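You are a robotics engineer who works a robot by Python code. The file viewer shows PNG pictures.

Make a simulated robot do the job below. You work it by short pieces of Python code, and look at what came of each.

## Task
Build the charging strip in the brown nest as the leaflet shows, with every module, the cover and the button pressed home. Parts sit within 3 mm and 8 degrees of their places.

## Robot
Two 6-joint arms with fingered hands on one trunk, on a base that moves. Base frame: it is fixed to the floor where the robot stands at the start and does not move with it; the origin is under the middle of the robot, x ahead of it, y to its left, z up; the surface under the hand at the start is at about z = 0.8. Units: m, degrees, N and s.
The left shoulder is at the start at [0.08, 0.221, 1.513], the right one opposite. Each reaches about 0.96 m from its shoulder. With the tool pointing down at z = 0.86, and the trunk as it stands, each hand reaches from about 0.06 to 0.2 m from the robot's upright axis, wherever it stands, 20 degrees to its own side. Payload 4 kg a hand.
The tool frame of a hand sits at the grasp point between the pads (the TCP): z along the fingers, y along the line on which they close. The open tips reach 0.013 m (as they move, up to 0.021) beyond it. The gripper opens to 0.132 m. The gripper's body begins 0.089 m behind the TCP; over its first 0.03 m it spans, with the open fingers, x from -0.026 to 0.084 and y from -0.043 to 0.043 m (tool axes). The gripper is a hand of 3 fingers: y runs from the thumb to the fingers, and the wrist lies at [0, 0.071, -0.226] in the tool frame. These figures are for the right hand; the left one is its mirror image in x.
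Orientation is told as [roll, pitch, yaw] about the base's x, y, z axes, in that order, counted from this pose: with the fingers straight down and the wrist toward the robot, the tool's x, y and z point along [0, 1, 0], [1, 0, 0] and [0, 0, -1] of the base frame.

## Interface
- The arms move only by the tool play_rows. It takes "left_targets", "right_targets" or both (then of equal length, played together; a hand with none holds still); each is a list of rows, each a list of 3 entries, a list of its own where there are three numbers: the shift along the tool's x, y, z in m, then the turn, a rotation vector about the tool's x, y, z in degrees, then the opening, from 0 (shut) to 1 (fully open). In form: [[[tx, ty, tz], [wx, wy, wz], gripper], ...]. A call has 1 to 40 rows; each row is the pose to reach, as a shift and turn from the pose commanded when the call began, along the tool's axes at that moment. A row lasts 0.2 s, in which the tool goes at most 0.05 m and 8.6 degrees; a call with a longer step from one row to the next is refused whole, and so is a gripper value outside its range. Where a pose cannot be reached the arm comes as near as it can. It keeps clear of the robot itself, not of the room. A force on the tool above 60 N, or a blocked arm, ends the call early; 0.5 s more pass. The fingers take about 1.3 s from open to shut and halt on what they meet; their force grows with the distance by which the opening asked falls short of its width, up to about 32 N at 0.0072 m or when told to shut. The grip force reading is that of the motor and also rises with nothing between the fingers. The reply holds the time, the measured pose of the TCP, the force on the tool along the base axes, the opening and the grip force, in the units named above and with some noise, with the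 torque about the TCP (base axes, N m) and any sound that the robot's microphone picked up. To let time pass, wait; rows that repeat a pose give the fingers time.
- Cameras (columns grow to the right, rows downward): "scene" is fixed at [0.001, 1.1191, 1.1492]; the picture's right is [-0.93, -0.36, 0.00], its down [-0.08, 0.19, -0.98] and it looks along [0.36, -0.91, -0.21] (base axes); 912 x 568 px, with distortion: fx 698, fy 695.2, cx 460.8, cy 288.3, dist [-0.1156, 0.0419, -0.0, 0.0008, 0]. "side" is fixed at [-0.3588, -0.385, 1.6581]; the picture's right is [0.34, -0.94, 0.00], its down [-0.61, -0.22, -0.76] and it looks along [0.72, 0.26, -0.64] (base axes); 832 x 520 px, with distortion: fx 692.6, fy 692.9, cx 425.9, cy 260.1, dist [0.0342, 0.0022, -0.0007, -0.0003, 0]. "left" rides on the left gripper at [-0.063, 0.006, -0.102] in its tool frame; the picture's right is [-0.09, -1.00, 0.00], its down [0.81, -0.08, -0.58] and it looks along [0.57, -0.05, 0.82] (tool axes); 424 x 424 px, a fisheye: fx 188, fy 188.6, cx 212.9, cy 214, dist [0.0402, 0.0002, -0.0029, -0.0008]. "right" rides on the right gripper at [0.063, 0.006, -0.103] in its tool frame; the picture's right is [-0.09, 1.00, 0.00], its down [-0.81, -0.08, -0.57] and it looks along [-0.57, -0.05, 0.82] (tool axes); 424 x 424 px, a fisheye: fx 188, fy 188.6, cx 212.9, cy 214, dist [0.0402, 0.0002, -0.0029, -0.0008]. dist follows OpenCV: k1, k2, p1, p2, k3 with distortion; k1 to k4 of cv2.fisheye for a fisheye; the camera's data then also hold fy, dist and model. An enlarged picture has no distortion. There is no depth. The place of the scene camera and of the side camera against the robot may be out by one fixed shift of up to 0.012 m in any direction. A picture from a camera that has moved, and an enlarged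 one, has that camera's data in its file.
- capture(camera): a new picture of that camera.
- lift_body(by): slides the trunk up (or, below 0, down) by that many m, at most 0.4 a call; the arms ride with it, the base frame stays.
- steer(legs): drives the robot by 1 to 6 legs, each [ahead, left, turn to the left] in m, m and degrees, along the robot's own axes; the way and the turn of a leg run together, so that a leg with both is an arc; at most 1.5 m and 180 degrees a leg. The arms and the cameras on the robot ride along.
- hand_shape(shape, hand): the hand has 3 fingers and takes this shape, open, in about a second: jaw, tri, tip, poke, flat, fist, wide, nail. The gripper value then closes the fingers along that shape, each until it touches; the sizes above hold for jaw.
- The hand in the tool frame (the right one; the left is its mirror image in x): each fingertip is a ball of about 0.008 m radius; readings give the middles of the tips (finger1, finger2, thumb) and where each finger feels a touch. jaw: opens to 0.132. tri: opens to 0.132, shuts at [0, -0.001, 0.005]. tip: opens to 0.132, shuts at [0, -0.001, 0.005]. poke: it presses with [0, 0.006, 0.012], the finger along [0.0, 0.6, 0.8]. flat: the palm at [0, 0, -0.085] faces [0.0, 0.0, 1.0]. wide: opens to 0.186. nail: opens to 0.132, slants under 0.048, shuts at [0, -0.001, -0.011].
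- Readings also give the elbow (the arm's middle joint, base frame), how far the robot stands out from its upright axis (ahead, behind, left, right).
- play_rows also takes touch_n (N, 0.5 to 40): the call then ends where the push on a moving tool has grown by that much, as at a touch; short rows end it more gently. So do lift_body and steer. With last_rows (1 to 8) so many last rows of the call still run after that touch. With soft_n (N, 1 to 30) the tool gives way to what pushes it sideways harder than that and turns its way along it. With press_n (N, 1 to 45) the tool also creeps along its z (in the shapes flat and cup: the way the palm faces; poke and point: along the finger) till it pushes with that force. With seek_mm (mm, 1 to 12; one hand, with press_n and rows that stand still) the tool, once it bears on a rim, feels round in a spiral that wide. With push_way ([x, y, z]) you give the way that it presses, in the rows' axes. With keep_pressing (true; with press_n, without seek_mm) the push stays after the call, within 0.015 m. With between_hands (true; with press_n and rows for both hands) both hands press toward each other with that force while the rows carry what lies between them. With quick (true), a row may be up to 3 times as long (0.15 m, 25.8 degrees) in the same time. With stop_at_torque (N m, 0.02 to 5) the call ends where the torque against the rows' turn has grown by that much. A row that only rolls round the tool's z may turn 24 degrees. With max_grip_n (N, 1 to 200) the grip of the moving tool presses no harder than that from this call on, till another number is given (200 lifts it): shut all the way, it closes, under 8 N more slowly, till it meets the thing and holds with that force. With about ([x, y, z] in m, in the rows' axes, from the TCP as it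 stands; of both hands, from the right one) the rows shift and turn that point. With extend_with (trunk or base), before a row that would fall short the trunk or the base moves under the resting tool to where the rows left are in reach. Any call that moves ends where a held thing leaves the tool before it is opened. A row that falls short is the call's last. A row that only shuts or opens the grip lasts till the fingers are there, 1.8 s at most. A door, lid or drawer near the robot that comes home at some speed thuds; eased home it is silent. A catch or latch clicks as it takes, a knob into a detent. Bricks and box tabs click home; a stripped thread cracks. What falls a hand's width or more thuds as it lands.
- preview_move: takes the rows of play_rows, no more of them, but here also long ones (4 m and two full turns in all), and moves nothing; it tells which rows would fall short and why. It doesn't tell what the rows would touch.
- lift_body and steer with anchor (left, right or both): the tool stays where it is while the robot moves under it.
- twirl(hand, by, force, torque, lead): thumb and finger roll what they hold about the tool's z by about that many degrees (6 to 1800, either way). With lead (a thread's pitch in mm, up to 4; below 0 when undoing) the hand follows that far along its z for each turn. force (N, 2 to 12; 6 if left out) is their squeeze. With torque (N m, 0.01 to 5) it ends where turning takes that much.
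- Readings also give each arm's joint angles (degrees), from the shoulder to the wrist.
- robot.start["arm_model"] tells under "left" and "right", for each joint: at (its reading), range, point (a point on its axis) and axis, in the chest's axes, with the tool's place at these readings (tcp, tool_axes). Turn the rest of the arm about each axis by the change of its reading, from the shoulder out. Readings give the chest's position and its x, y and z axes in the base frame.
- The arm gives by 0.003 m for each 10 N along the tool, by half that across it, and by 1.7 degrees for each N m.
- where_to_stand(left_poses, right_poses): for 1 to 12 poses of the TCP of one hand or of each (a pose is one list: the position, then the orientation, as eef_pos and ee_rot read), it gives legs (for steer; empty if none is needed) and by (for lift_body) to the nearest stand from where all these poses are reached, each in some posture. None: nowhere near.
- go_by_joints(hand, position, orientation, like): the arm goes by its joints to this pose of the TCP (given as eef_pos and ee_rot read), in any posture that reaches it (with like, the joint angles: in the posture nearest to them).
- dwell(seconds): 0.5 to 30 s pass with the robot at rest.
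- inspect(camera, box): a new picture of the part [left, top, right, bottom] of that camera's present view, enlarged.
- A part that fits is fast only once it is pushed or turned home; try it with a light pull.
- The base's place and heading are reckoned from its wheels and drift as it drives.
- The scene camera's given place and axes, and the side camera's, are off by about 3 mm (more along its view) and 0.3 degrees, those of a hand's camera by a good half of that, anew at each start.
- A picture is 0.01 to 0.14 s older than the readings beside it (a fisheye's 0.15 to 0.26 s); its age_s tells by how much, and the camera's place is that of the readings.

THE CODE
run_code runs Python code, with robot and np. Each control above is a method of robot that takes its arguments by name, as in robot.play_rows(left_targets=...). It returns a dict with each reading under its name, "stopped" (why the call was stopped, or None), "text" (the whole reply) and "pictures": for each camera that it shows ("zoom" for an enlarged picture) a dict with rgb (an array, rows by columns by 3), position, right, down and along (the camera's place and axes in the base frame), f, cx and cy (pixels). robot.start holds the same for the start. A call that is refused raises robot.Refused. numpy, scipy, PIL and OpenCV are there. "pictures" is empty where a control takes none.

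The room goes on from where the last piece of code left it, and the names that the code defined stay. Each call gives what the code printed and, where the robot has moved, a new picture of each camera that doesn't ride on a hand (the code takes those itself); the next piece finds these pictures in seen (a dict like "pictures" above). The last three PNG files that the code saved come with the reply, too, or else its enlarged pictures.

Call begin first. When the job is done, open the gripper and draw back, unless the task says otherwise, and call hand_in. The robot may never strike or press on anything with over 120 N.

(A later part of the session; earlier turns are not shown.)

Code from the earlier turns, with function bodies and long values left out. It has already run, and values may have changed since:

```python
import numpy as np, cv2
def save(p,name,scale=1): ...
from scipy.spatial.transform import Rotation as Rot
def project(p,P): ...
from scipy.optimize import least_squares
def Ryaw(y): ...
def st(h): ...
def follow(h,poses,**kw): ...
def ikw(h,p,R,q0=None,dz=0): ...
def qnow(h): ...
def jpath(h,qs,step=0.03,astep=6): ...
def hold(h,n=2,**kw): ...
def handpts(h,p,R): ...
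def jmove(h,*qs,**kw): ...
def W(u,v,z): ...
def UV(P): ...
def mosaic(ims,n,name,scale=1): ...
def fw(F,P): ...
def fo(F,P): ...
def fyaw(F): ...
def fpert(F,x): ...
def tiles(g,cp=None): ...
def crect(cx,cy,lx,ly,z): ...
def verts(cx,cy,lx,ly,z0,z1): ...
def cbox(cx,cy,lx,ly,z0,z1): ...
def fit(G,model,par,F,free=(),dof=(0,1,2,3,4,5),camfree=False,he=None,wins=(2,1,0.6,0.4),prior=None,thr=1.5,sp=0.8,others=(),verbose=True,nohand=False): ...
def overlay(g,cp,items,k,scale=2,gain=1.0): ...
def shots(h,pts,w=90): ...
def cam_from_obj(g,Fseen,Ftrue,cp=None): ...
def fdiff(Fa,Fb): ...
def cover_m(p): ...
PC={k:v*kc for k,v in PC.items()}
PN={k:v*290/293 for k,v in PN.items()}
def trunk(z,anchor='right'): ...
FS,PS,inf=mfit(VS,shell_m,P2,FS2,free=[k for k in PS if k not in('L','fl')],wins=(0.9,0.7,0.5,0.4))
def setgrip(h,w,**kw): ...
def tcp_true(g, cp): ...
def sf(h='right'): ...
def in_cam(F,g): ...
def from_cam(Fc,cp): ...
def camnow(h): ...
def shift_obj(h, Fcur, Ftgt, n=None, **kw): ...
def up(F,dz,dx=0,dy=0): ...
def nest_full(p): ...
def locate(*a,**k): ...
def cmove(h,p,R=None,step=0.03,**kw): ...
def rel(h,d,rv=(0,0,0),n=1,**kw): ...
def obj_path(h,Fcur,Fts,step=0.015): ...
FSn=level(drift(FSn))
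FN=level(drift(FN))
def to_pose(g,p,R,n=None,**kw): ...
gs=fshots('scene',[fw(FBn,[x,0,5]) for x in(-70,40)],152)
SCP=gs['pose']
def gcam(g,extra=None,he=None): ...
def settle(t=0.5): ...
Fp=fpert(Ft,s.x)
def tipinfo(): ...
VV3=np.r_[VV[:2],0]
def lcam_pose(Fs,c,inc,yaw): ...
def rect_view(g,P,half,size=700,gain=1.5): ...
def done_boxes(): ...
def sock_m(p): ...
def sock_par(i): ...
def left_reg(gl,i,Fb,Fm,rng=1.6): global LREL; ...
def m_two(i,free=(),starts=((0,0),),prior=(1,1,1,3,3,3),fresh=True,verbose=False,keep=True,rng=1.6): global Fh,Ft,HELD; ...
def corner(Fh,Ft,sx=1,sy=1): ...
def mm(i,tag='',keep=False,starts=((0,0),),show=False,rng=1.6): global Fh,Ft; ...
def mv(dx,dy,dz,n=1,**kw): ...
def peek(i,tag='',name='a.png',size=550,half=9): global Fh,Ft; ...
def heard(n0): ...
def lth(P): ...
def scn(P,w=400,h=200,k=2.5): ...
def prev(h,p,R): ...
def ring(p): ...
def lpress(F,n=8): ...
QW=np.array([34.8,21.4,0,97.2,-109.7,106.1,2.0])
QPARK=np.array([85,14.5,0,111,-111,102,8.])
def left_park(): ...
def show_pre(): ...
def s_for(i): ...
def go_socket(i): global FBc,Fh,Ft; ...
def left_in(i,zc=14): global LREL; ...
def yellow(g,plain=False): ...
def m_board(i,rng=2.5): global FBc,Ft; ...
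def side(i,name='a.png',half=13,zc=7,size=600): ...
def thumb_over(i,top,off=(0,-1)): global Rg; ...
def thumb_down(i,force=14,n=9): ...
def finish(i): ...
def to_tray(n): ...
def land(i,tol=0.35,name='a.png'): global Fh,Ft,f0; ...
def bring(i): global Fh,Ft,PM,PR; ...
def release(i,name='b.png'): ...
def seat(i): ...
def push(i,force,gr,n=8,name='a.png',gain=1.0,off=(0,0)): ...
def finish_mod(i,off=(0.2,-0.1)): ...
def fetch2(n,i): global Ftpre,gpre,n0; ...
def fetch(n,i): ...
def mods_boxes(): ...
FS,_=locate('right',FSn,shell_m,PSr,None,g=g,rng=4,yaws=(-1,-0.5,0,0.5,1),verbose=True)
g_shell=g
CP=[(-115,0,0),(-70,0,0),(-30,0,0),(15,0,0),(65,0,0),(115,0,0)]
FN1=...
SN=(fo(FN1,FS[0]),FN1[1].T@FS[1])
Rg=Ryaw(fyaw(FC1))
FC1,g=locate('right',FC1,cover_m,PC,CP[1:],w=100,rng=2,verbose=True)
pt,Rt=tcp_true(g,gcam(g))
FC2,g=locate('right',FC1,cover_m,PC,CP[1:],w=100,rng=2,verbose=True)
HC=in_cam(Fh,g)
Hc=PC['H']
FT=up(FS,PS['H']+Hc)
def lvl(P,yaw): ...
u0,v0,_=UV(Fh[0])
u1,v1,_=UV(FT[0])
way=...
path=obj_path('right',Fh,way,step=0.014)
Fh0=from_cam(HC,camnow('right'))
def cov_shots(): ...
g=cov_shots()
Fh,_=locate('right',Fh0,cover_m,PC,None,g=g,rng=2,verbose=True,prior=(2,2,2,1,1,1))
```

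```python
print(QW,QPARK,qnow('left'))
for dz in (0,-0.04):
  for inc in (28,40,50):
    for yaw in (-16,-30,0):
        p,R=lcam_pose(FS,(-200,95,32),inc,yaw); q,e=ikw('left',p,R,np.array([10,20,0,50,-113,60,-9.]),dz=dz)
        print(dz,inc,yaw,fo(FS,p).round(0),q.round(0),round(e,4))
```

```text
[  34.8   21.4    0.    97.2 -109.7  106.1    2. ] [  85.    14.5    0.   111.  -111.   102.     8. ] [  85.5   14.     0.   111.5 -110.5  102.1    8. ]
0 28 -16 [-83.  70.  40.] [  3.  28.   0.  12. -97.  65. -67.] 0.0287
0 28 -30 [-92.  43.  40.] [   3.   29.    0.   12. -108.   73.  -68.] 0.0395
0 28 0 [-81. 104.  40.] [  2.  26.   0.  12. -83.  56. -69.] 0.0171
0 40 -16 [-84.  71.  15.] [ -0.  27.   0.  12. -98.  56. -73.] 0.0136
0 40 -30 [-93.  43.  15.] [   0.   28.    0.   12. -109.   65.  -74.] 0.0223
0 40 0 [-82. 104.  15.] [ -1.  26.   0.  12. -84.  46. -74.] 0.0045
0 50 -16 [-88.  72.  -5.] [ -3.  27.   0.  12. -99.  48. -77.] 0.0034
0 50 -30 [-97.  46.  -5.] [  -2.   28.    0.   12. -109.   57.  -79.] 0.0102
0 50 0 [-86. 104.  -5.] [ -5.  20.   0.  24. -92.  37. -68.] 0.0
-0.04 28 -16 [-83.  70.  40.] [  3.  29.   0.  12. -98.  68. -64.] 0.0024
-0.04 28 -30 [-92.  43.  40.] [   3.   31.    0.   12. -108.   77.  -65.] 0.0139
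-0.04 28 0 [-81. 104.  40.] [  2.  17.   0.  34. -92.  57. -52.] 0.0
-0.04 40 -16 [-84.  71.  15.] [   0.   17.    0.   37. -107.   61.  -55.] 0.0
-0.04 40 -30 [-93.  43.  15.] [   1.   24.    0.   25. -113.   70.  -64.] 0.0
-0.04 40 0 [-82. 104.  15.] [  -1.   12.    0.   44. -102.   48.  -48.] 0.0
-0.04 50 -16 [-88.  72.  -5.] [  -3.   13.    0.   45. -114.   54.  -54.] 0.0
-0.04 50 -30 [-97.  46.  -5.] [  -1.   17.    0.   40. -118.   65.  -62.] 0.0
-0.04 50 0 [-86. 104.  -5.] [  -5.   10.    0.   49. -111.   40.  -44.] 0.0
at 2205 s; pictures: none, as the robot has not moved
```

```python
def m_cov(verbose=False):
    global Fh,HC,g
    settle(0.5); Fh0=from_cam(HC,camnow('right')); g=shots('right',[fw(Fh0,p) for p in CP[1:]],92)
    Fh,_=locate('right',Fh0,cover_m,PC,None,g=g,rng=1.5,verbose=verbose,prior=(2,2,2,1,1,1)); HC=in_cam(Fh,g); return fdiff(FT,Fh).round(2)
shift_obj('right',Fh,up(FT,26),n=3); print(m_cov())
r=shift_obj('right',Fh,up(FT,12),n=4,touch_n=2); print(m_cov(True)); st('right')
trunk(1.587-0.05); st('right'); print(m_cov(True))
save(np.hstack([cv2.resize(g['f']['rgb'],(720,720)),scn(fw(Fh,[-100,0,-25]),360,360,2)]),'a.png')
```

```text
[-0.09 -2.81 25.94  1.02 -0.32 -0.21]
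  loc n=489 med=0.036 inl=0.96 moved [ 0.07  0.32 -0.   -0.13  0.05 -0.01] sd [0.11 0.04 0.15 0.19 0.05 0.04]
[-0.18  1.29 11.85 -0.28  0.06  0.35]
right [ 0.3609 -0.0233  0.8525] [-0.2, 0.6, -16.5] F [-0.1, 0.4, -1.1] M [0.01, 0.03, 0.01] op 0.0511 gf 13.8 q [-26.9, 6.2, 0.0, 66.1, 26.8, -103.0, 41.8] ch [0.0005, 0.0037, 1.5858]
right [ 0.3597 -0.0236  0.8533] [-0.2, 0.6, -16.5] F [-0.2, -0.6, -1.2] M [0.03, -0.02, 0.03] op 0.0511 gf 14.1 q [-26.9, 3.4, 0.0, 78.1, 28.1, -111.1, 46.2] ch [0.0009, 0.0045, 1.5381]
  loc n=490 med=0.030 inl=0.96 moved [-0.02  0.04 -0.06 -0.03 -0.02  0.  ] sd [0.11 0.04 0.13 0.19 0.05 0.03]
[ 0.06  0.94 12.18 -0.31  0.04  0.35]
at 2211 s; pictures: scene, side, a.png
```

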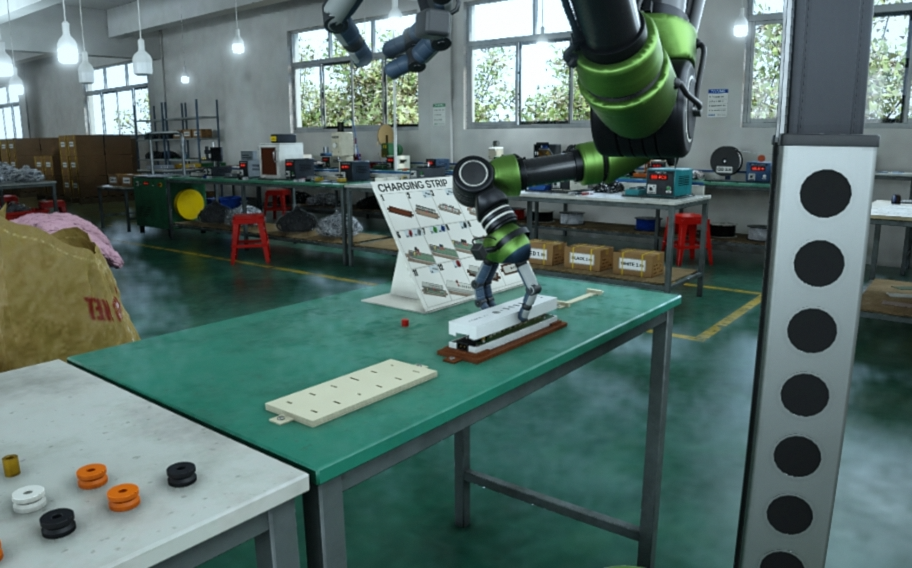

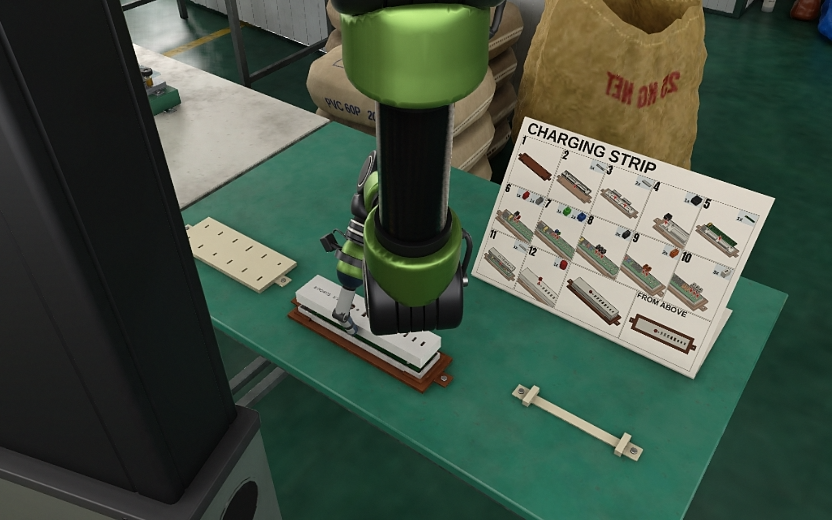

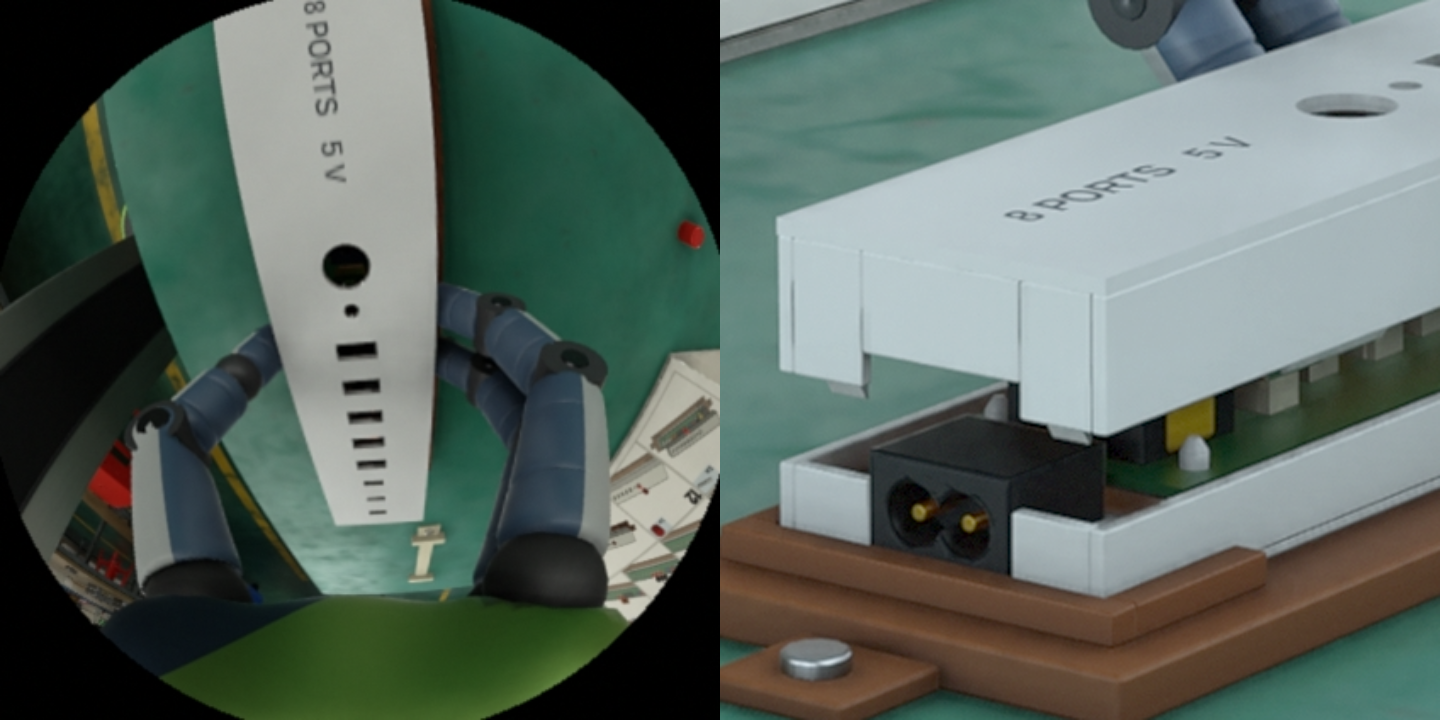

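```python
pL,RLc=lcam_pose(FS,(-205,95,33),33,-3); qL,e=ikw('left',pL,RLc,np.array([2,17,0,40,-100,57,-52.])); print(fo(FS,pL).round(0),qL.round(0),e)
pa=pL+0.06*VV3+[0,0,0.10]; qa,e=ikw('left',pa,RLc,qL); print(qa.round(0),e)
Pp,Q=jpath('left',[QW,qa]); print([(fo(FS,a).round(0).tolist(),round(handpts('left',a,b)[:,2].min(),3)) for a,b in Pp[::3]])
```

```text
[-85.  97.  31.] [  2.  15.   0.  41. -99.  57. -48.] 4.836248279757285e-12
[  10.    8.    0.   70. -112.   70.  -27.] 2.6831595583454276e-10
[([-531.0, -198.0, 416.0], np.float64(1.191)), ([-497.0, -113.0, 411.0], np.float64(1.188)), ([-444.0, -38.0, 407.0], np.float64(1.184)), ([-375.0, 23.0, 403.0], np.float64(1.182)), ([-333.0, 58.0, 382.0], np.float64(1.159)), ([-281.0, 94.0, 315.0], np.float64(1.089)), ([-227.0, 111.0, 244.0], np.float64(1.018)), ([-172.0, 107.0, 170.0], np.float64(0.947))]
at 2211 s; pictures: none, as the robot has not moved
```

```python
jmove('left',QW,qa); cmove('left',pL+0.01*VV3+[0,0,0.025],RLc,step=0.025); r=cmove('left',pL,RLc,step=0.008,touch_n=3); st('left'); settle(0.6)
LP=[(-130,-18,22),(-130,12,22),(-112,28,22),(-130,-10,42),(-125,25,42),(-70,28,25),(20,28,25)]
gl=shots('left',[fw(FS,p) for p in LP],72)
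save(gl['f']['rgb'],'b.png',2); save(rect_view(gl,fw(FS,[-120,14,25]),48,1000,1.2)['rgb'],'a.png')
```

```text
left [0.4757 0.0288 0.8409] [56.8, 0.3, 161.0] F [0.1, 0.0, 0.0] M [-0.01, -0.02, 0.03] op 0.0106 gf 0.0 q [1.8, 12.9, 0.0, 44.5, -99.9, 56.9, -47.2] ch [0.002, 0.0025, 1.5391]
at 2221 s; pictures: scene, side, b.png, a.png
```

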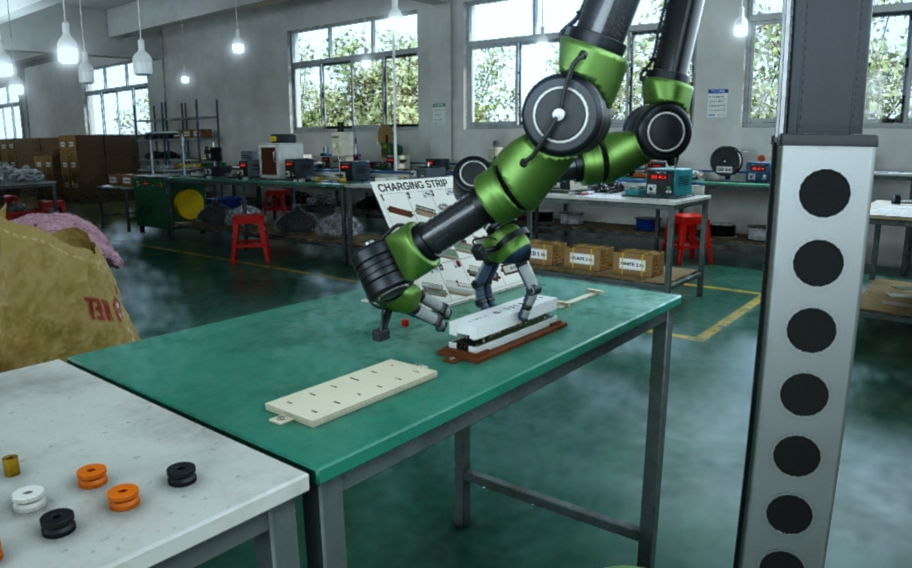

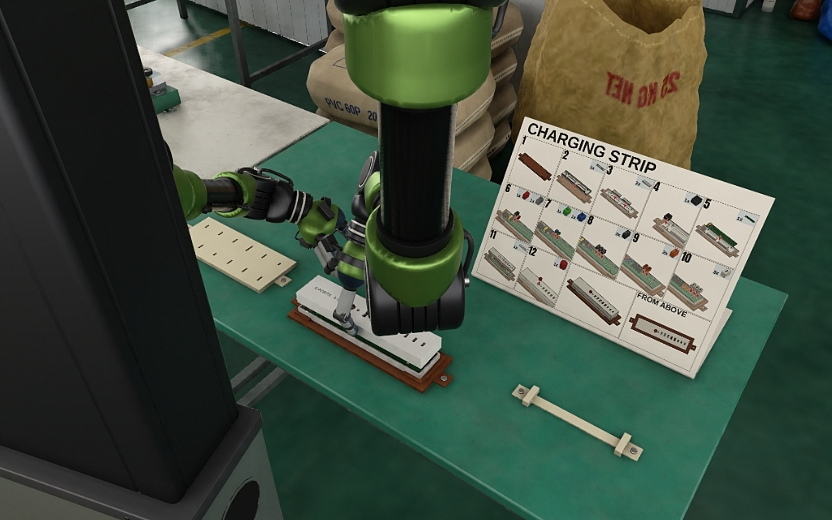

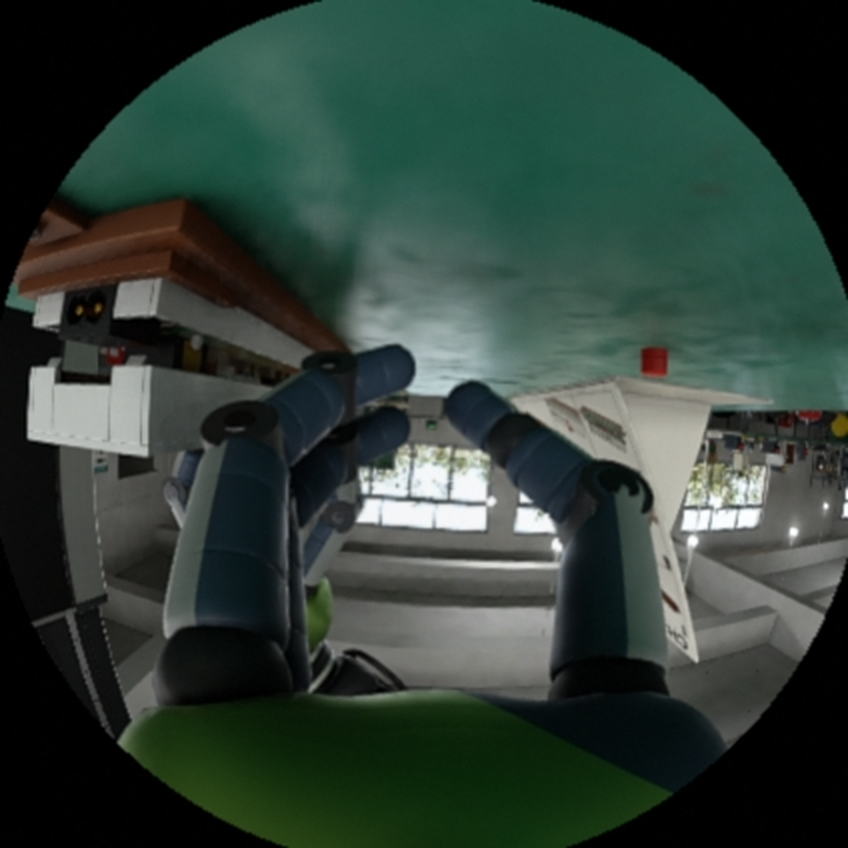

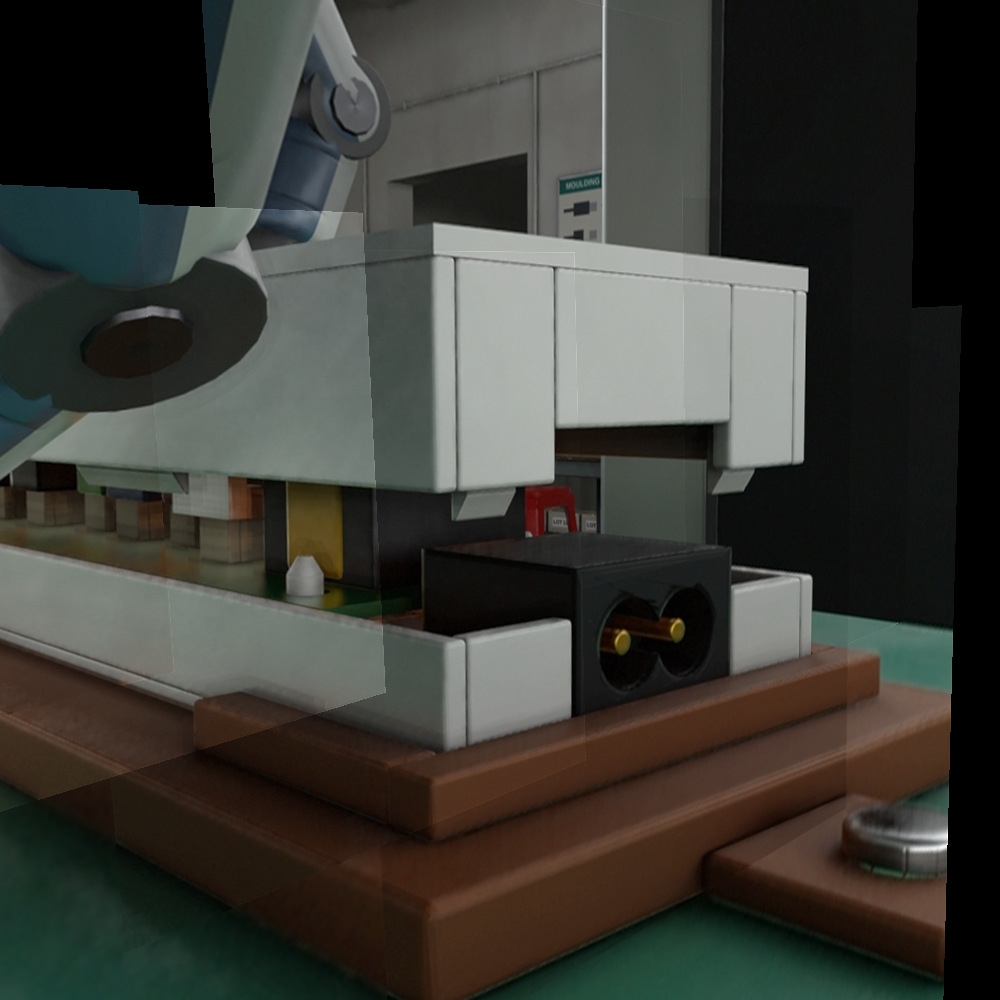

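```python
def cov_side(p):
    a,b,H=p['L']/2,p['Wd']/2,p['H']
    return crect(0,0,2*a,2*b,0)+crect(0,0,2*a,2*b,-H)+verts(0,0,2*a,2*b,0,-H),[cbox(0,0,2*a,2*b,-H,0)]
def sh_side(p):
    a,b,H=PS['L']/2,PS['Wd']/2,PS['H']; n=PS['nw']/2
    sg=[[(-a,n,H),(-a,b,H)],[(-a,-n,H),(-a,-b,H)],[(-a,b,H),(a,b,H)],[(-a,-b,H),(a,-b,H)]]+verts(0,0,2*a,2*b,5.5,H)
    sg2,bx=nest_full(PN); T=lambda q:tuple(SN[1].T@(np.array(q,float)-SN[0]))
    return sg+[[T(s[0]),T(s[1])] for s in sg2],[cbox(0,0,2*a,2*b,0,H)]+[[T(b_[0]),T(b_[1])] for b_ in bx]
def cam_reg(g,rng=3,others=()):
    Fs,_=locate(g['h'],FS,sh_side,{},None,g=g,rng=rng,zs=(-2,-1,0,1,2),others=others,prior=(3,3,3,.4,.4,.6),verbose=True); g['pose']=cam_from_obj(g,Fs,FS); return g
def m_pair():
    global gl,gs,Fp
    gl=shots('left',[fw(FS,p) for p in LP+[(-140,25,0),(-140,-20,0)]],72); gs=shots('scene',[fw(FS,p) for p in [(-90,0,15),(60,0,15)]],152); gs['pose']=tuple(SCP)
    oth=[(Fh,cov_side(PC)[1])]; cam_reg(gl,others=oth); 
    Fs,_=locate('scene',FS,sh_side,{},None,g=gs,rng=5,zs=(-3,-2,-1,0,1,2,3),others=oth,prior=(4,4,4,.1,.1,.3),verbose=True); gs['pose']=cam_from_obj(gs,Fs,FS)
    Fp,_,inf=fit([gl,gs],cov_side,PC,Fh,wins=(2,1.2,0.8,0.5),prior=(3,3,3,1,1,1),verbose=True); return fdiff(FT,Fp).round(2)
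print(m_cov()); print(m_pair())
it=[(Fp,cov_side,PC),(FS,sh_side,{})]
a=overlay(gs,None,it,0,1.3,1.3); b=overlay(gs,None,it,1,1.3,1.3); save(np.vstack([a[100:640],b[100:640]]),'a.png')
mosaic([overlay(gl,None,it,k,1.2,1.3) for k in (0,1,2,4,5,6)],3,'b.png')
```

```text
[-0.13  1.12 11.24 -0.28  0.06  0.31]
  loc n=457 med=0.188 inl=0.42 moved [-0.88  0.64  1.   -0.22  0.04 -0.08] sd [0.26 0.49 0.22 0.12 0.11 0.23]
  loc n=914 med=0.187 inl=0.43 moved [ 4.32  4.97 -2.37 -0.07 -0.14  0.1 ] sd [1.62 1.11 0.57 0.07 0.04 0.09]
fit n=359 med=0.166 inl=0.48 d [ 0.94 -0.24  0.33 -0.03  0.13  0.08] sd [0.11 0.1  0.06 0.17 0.03 0.05]
[ 0.81  0.88 11.57 -0.31  0.19  0.38]
at 2222 s; pictures: scene, side, a.png, b.png
```

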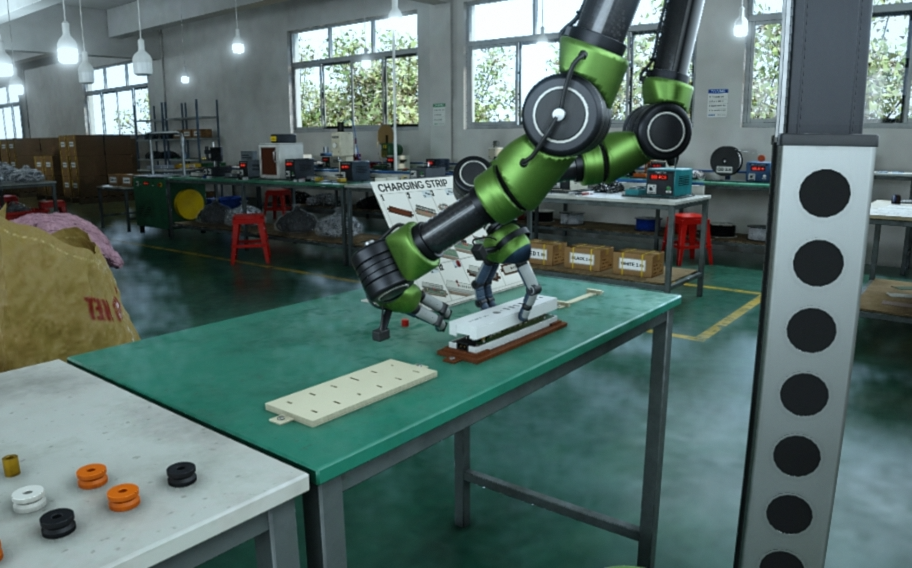

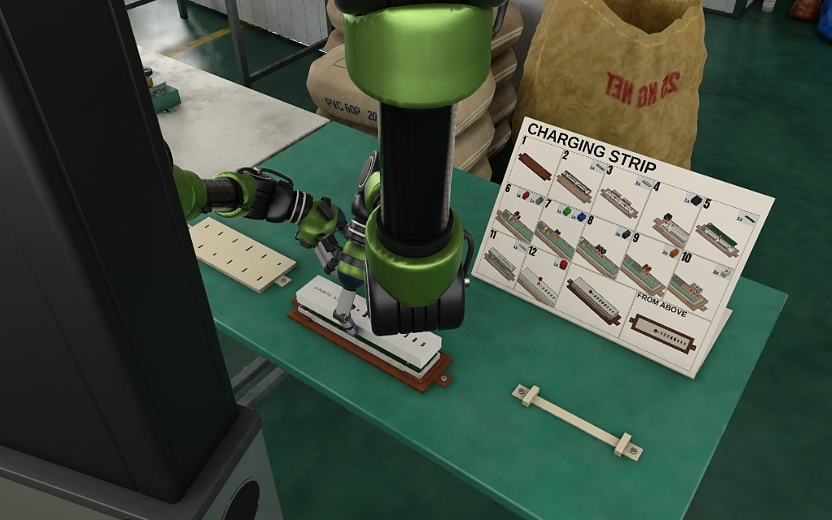

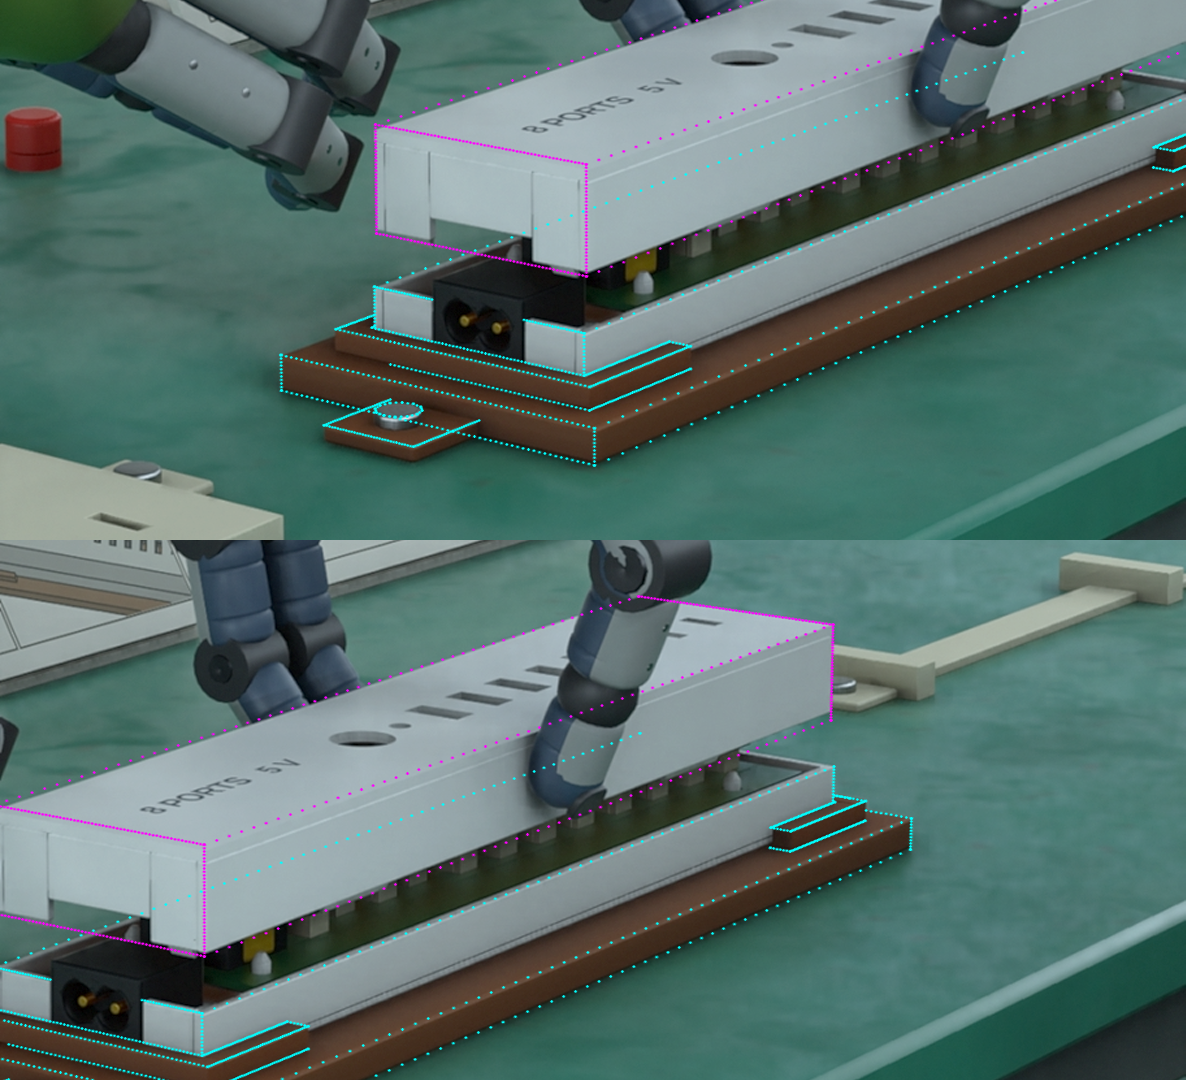

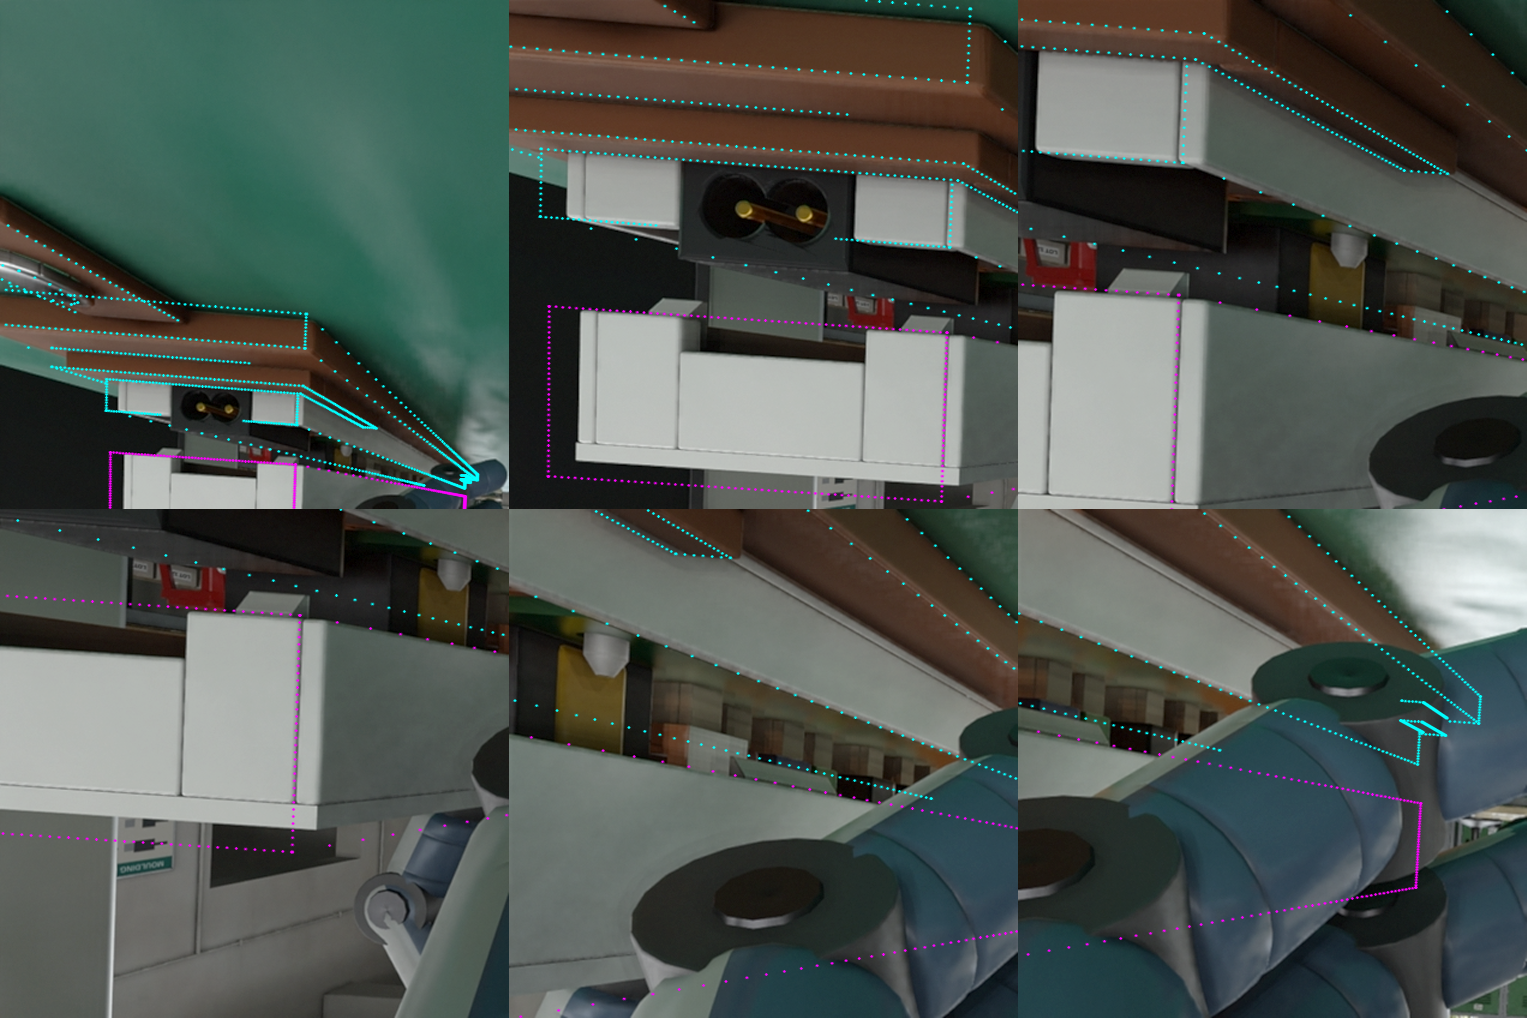

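```python
def reg_left(gl):
    gl.pop('pose',None); oth=[(Fh,cov_side(PC)[1])]
    Fs,_=locate('left',FS,sh_side,{},None,g=gl,rng=8,zs=(-3,-2,-1,0,1,2,3),others=oth,wins=(1.2,0.8,0.5,0.4),prior=(5,5,5,.5,.5,.8),verbose=True); gl['pose']=cam_from_obj(gl,Fs,FS)
reg_left(gl)
Fp,pc,inf=fit([gl,gs],cov_side,dict(PC,H=22.0),Fh,free=['H'],wins=(1.5,1.0,0.6,0.4),prior=(3,3,3,1,1,1),verbose=True); print(pc['H'],fdiff(up(FS,PS['H']+pc['H']),Fp).round(2))
it=[(Fp,cov_side,pc),(FS,sh_side,{})]
mosaic([overlay(gl,None,it,k,1.2,1.3) for k in (0,1,2,4,5,6)],3,'b.png'); a=overlay(gs,None,it,0,1.3,1.3); b=overlay(gs,None,it,1,1.3,1.3); save(np.vstack([a[100:640],b[100:640]]),'a.png')
```

```text
loc n=487 med=0.279 inl=0.35 moved [-2.17  4.09  2.13 -0.08 -0.14  0.09] sd [0.24 0.55 0.24 0.13 0.12 0.23]
fit n=404 med=0.057 inl=0.76 d [-0.99 -1.53  0.33  0.15 -0.12  0.21] sd [0.34 0.23 0.1  0.14 0.03 0.05]
21.937134420604753 [-1.11 -0.42 13.71 -0.13 -0.06  0.52]
at 2222 s; pictures: b.png, a.png
```

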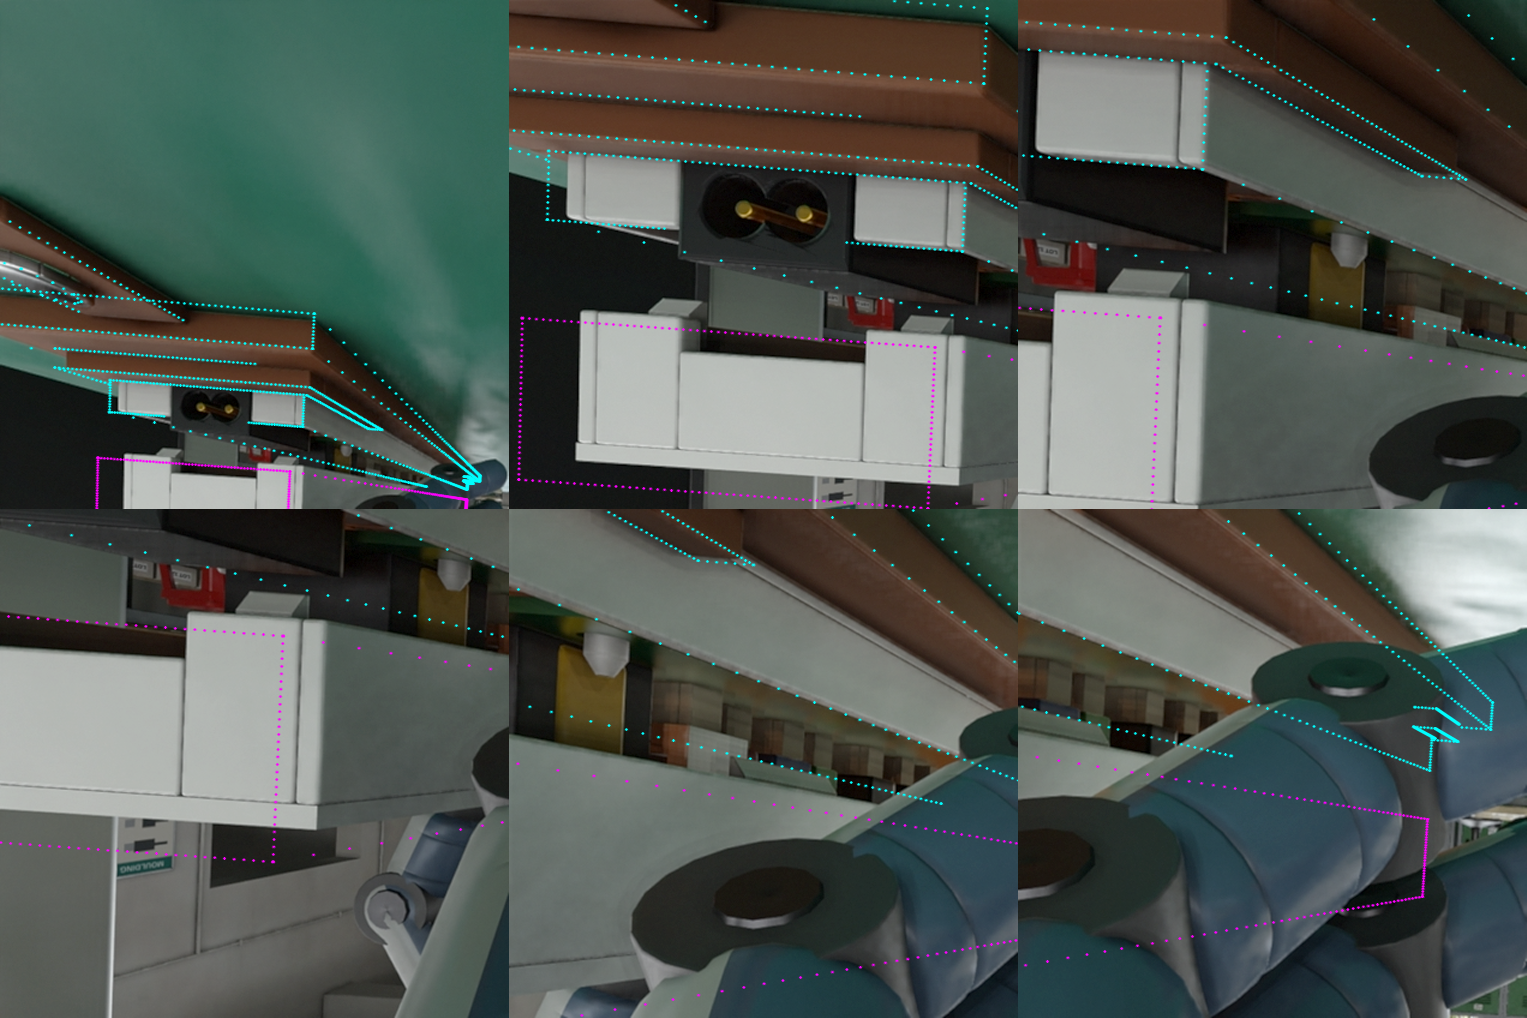

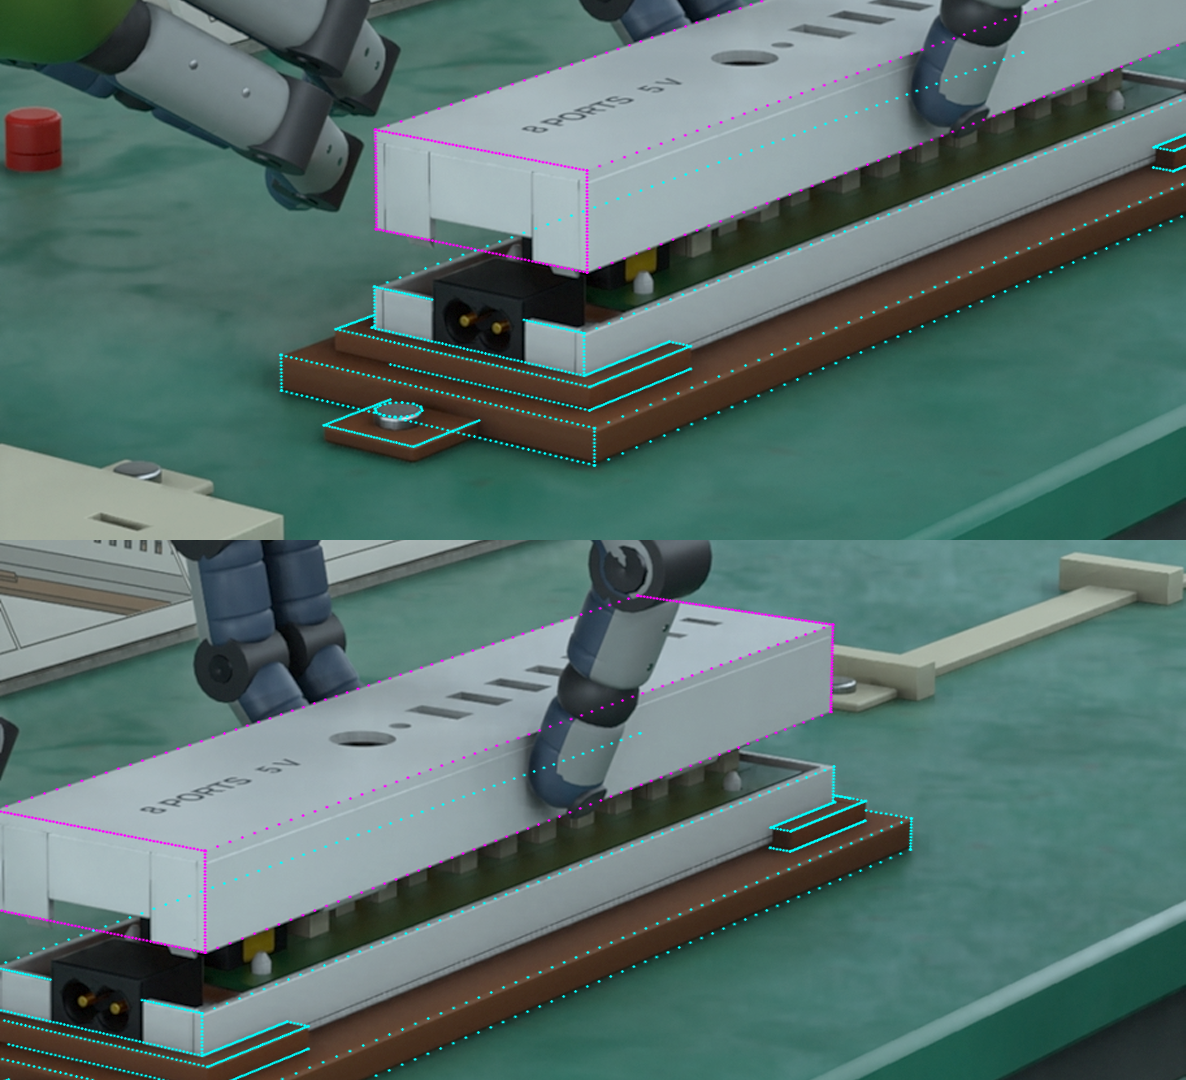

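```python
PC['H']=22.0; Hc=22.0; FT=up(FS,PS['H']+Hc)
pts=[(1,(567,219),(-130.1,-28.07,14.1)),(1,(965,249),(-130.1,28.07,14.1)),(1,(854,241),(-130.1,12.3,14.1)),(1,(678,228),(-130.1,-12.3,14.1)),(1,(986,94),(-144.6,42.3,-0.2)),(1,(985,24),(-144.6,42.3,-8.2)),(1,(979,170),(-135.6,34.4,4.9)),(1,(979,131),(-135.6,34.4,-0.2)),(2,(1458,174),(-99.6,34.4,4.9))]
gl.pop('pose',None); c0=gcam(gl)
def res(x):
    T=tiles(gl,fpert(c0,x)); r=[project(T[k],fw(FS,P)[None])[0]-((np.array(uv)-[509*k,0]+0.5)/1.2-0.5) for k,uv,P in pts]
    return np.r_[np.concatenate(r),x[3:]/0.3]
s=least_squares(res,np.zeros(6)); print(s.x.round(2),np.abs(s.fun).max().round(1)); gl['pose']=fpert(c0,s.x)
oth=[(Fh,cov_side(PC)[1])]
Fs,_=locate('left',FS,sh_side,{},None,g=gl,rng=0,others=oth,wins=(0.8,0.5,0.4),prior=(2,2,2,.5,.5,.8),verbose=True); gl['pose']=cam_from_obj(gl,Fs,FS); LC=gl['pose']; print('cam',fo(FS,LC[0]).round(1),fo(FS,c0[0]).round(1))
Fp,_,inf=fit([gl,gs],cov_side,PC,Fh,wins=(1.5,1.0,0.6,0.4),prior=(3,3,3,1,1,1),verbose=True); print(fdiff(FT,Fp).round(2))
it=[(Fp,cov_side,PC),(FS,sh_side,{})]
mosaic([overlay(gl,None,it,k,1.2,1.3) for k in (0,1,2,4,5,6)],3,'b.png')
```

```text
[-1.01 -1.14 -2.08 -0.53  0.16  0.12] 1.8
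  loc n=526 med=0.375 inl=0.22 moved [-0.09 -0.07 -0.65  0.46  0.24 -0.08] sd [0.19 0.46 0.24 0.1  0.1  0.14]
cam [-206.6   94.1   32.5] [-204.4   95.2   34.7]
fit n=460 med=0.073 inl=0.69 d [ 0.88 -0.24 -0.23  0.16 -0.16  0.09] sd [0.1  0.09 0.05 0.11 0.02 0.05]
[ 0.75  0.88 13.08 -0.12 -0.1   0.4 ]
at 2222 s; pictures: b.png
```

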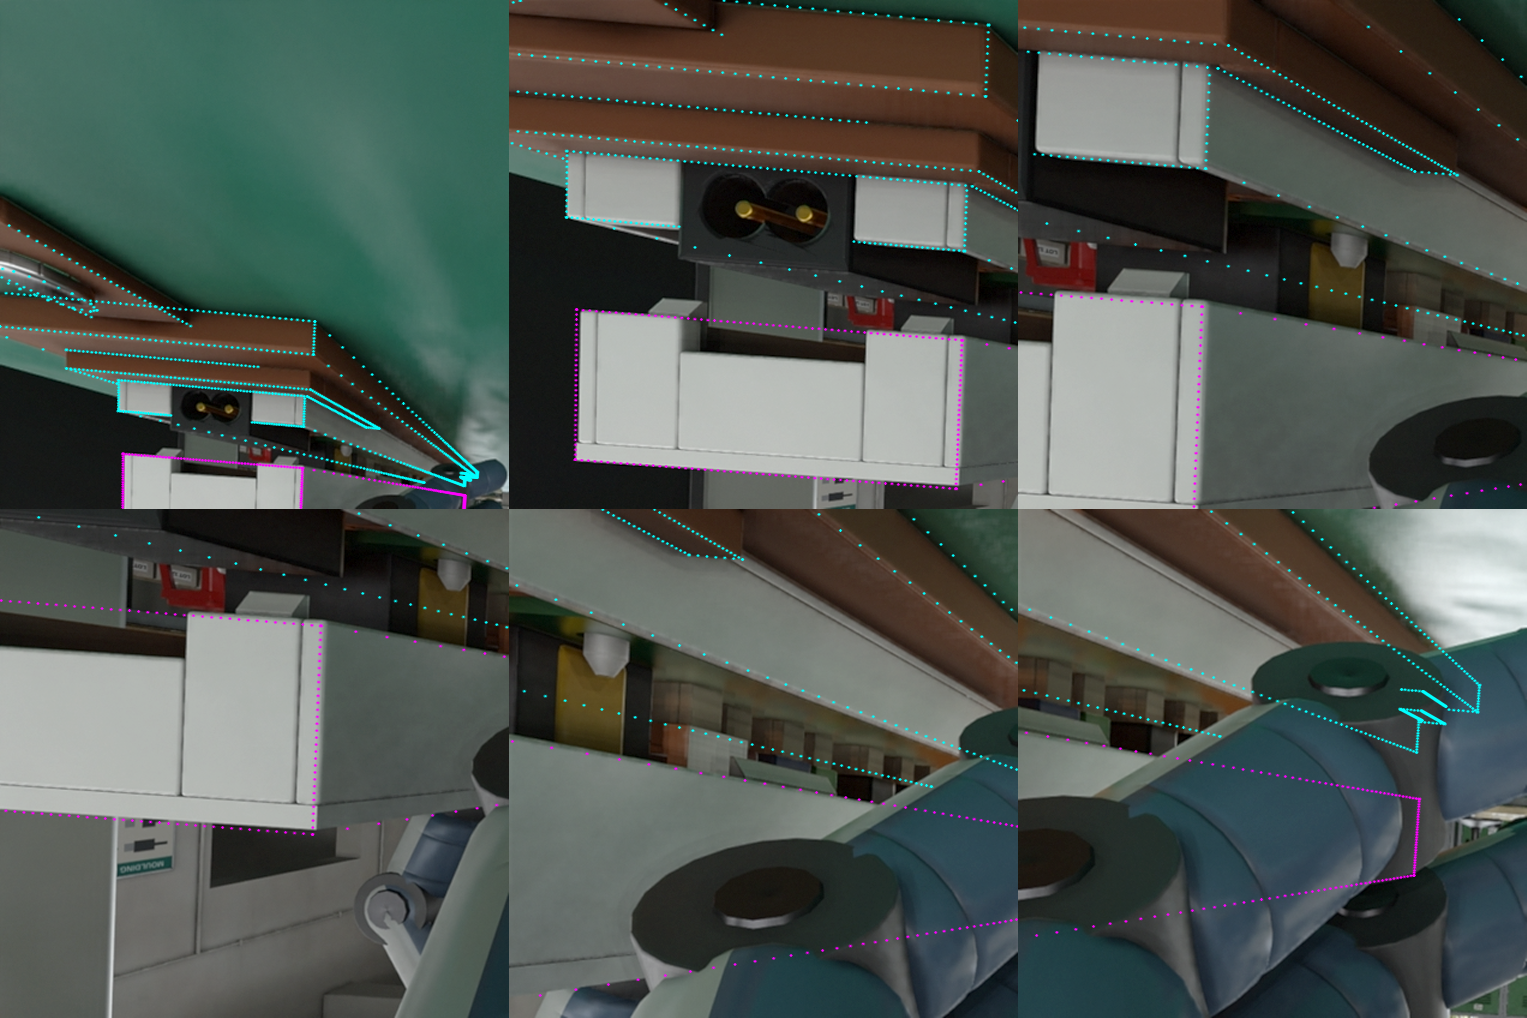

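```python
OFF=fdiff(FT,Fp)-fdiff(FT,Fh); SCs=gs['pose']
def m_pair(show=True):
    global gl,gs,Fp
    d0=m_cov(); gl=shots('left',[fw(FS,p) for p in LP+[(-140,25,0),(-140,-20,0)]],72); gs=shots('scene',[fw(FS,p) for p in [(-90,0,15),(60,0,15)]],152); gs['pose']=SCs; gl['pose']=LC
    Fp,_,inf=fit([gl,gs],cov_side,PC,fpert(Fh,OFF),wins=(1.2,0.8,0.5,0.4),prior=(3,3,3,1,1,1),verbose=False); d=fdiff(FT,Fp).round(2); print('hand',d0,'pair',d,'inl %.2f'%inf['inl'])
    if show:
        save(np.vstack([np.hstack([rect_view(gl,fw(FS,[-125,10,18]),34,700,1.2)['rgb'],scn(fw(FS,[-120,-5,18]),280,280,2.5)]),scn(fw(FS,[70,-28,16]),400,140,3.5)]),'a.png')
    return d
Ft=FT; d=fdiff(FT,Fp); rel('right',FT[1]@np.array([-d[0]-0.1,-d[1],5.5-d[2]])*1e-3,[0,0,-d[5]],n=4,touch_n=2); d=m_pair(); st('right')
```

```text
hand [ 0.28  0.25  6.28 -0.44  0.   -0.08] pair [ 0.41  0.17  5.48 -0.21 -0.15 -0.1 ] inl 0.66
right [ 0.3592 -0.0253  0.8451] [-0.3, 0.6, -16.9] F [0.1, 0.3, -0.3] M [0.02, -0.01, -0.02] op 0.0511 gf 13.8 q [-27.0, 3.6, 0.0, 76.4, 28.2, -109.6, 46.1] ch [0.0019, 0.0026, 1.5391]
at 2224 s; pictures: scene, side, a.png
```

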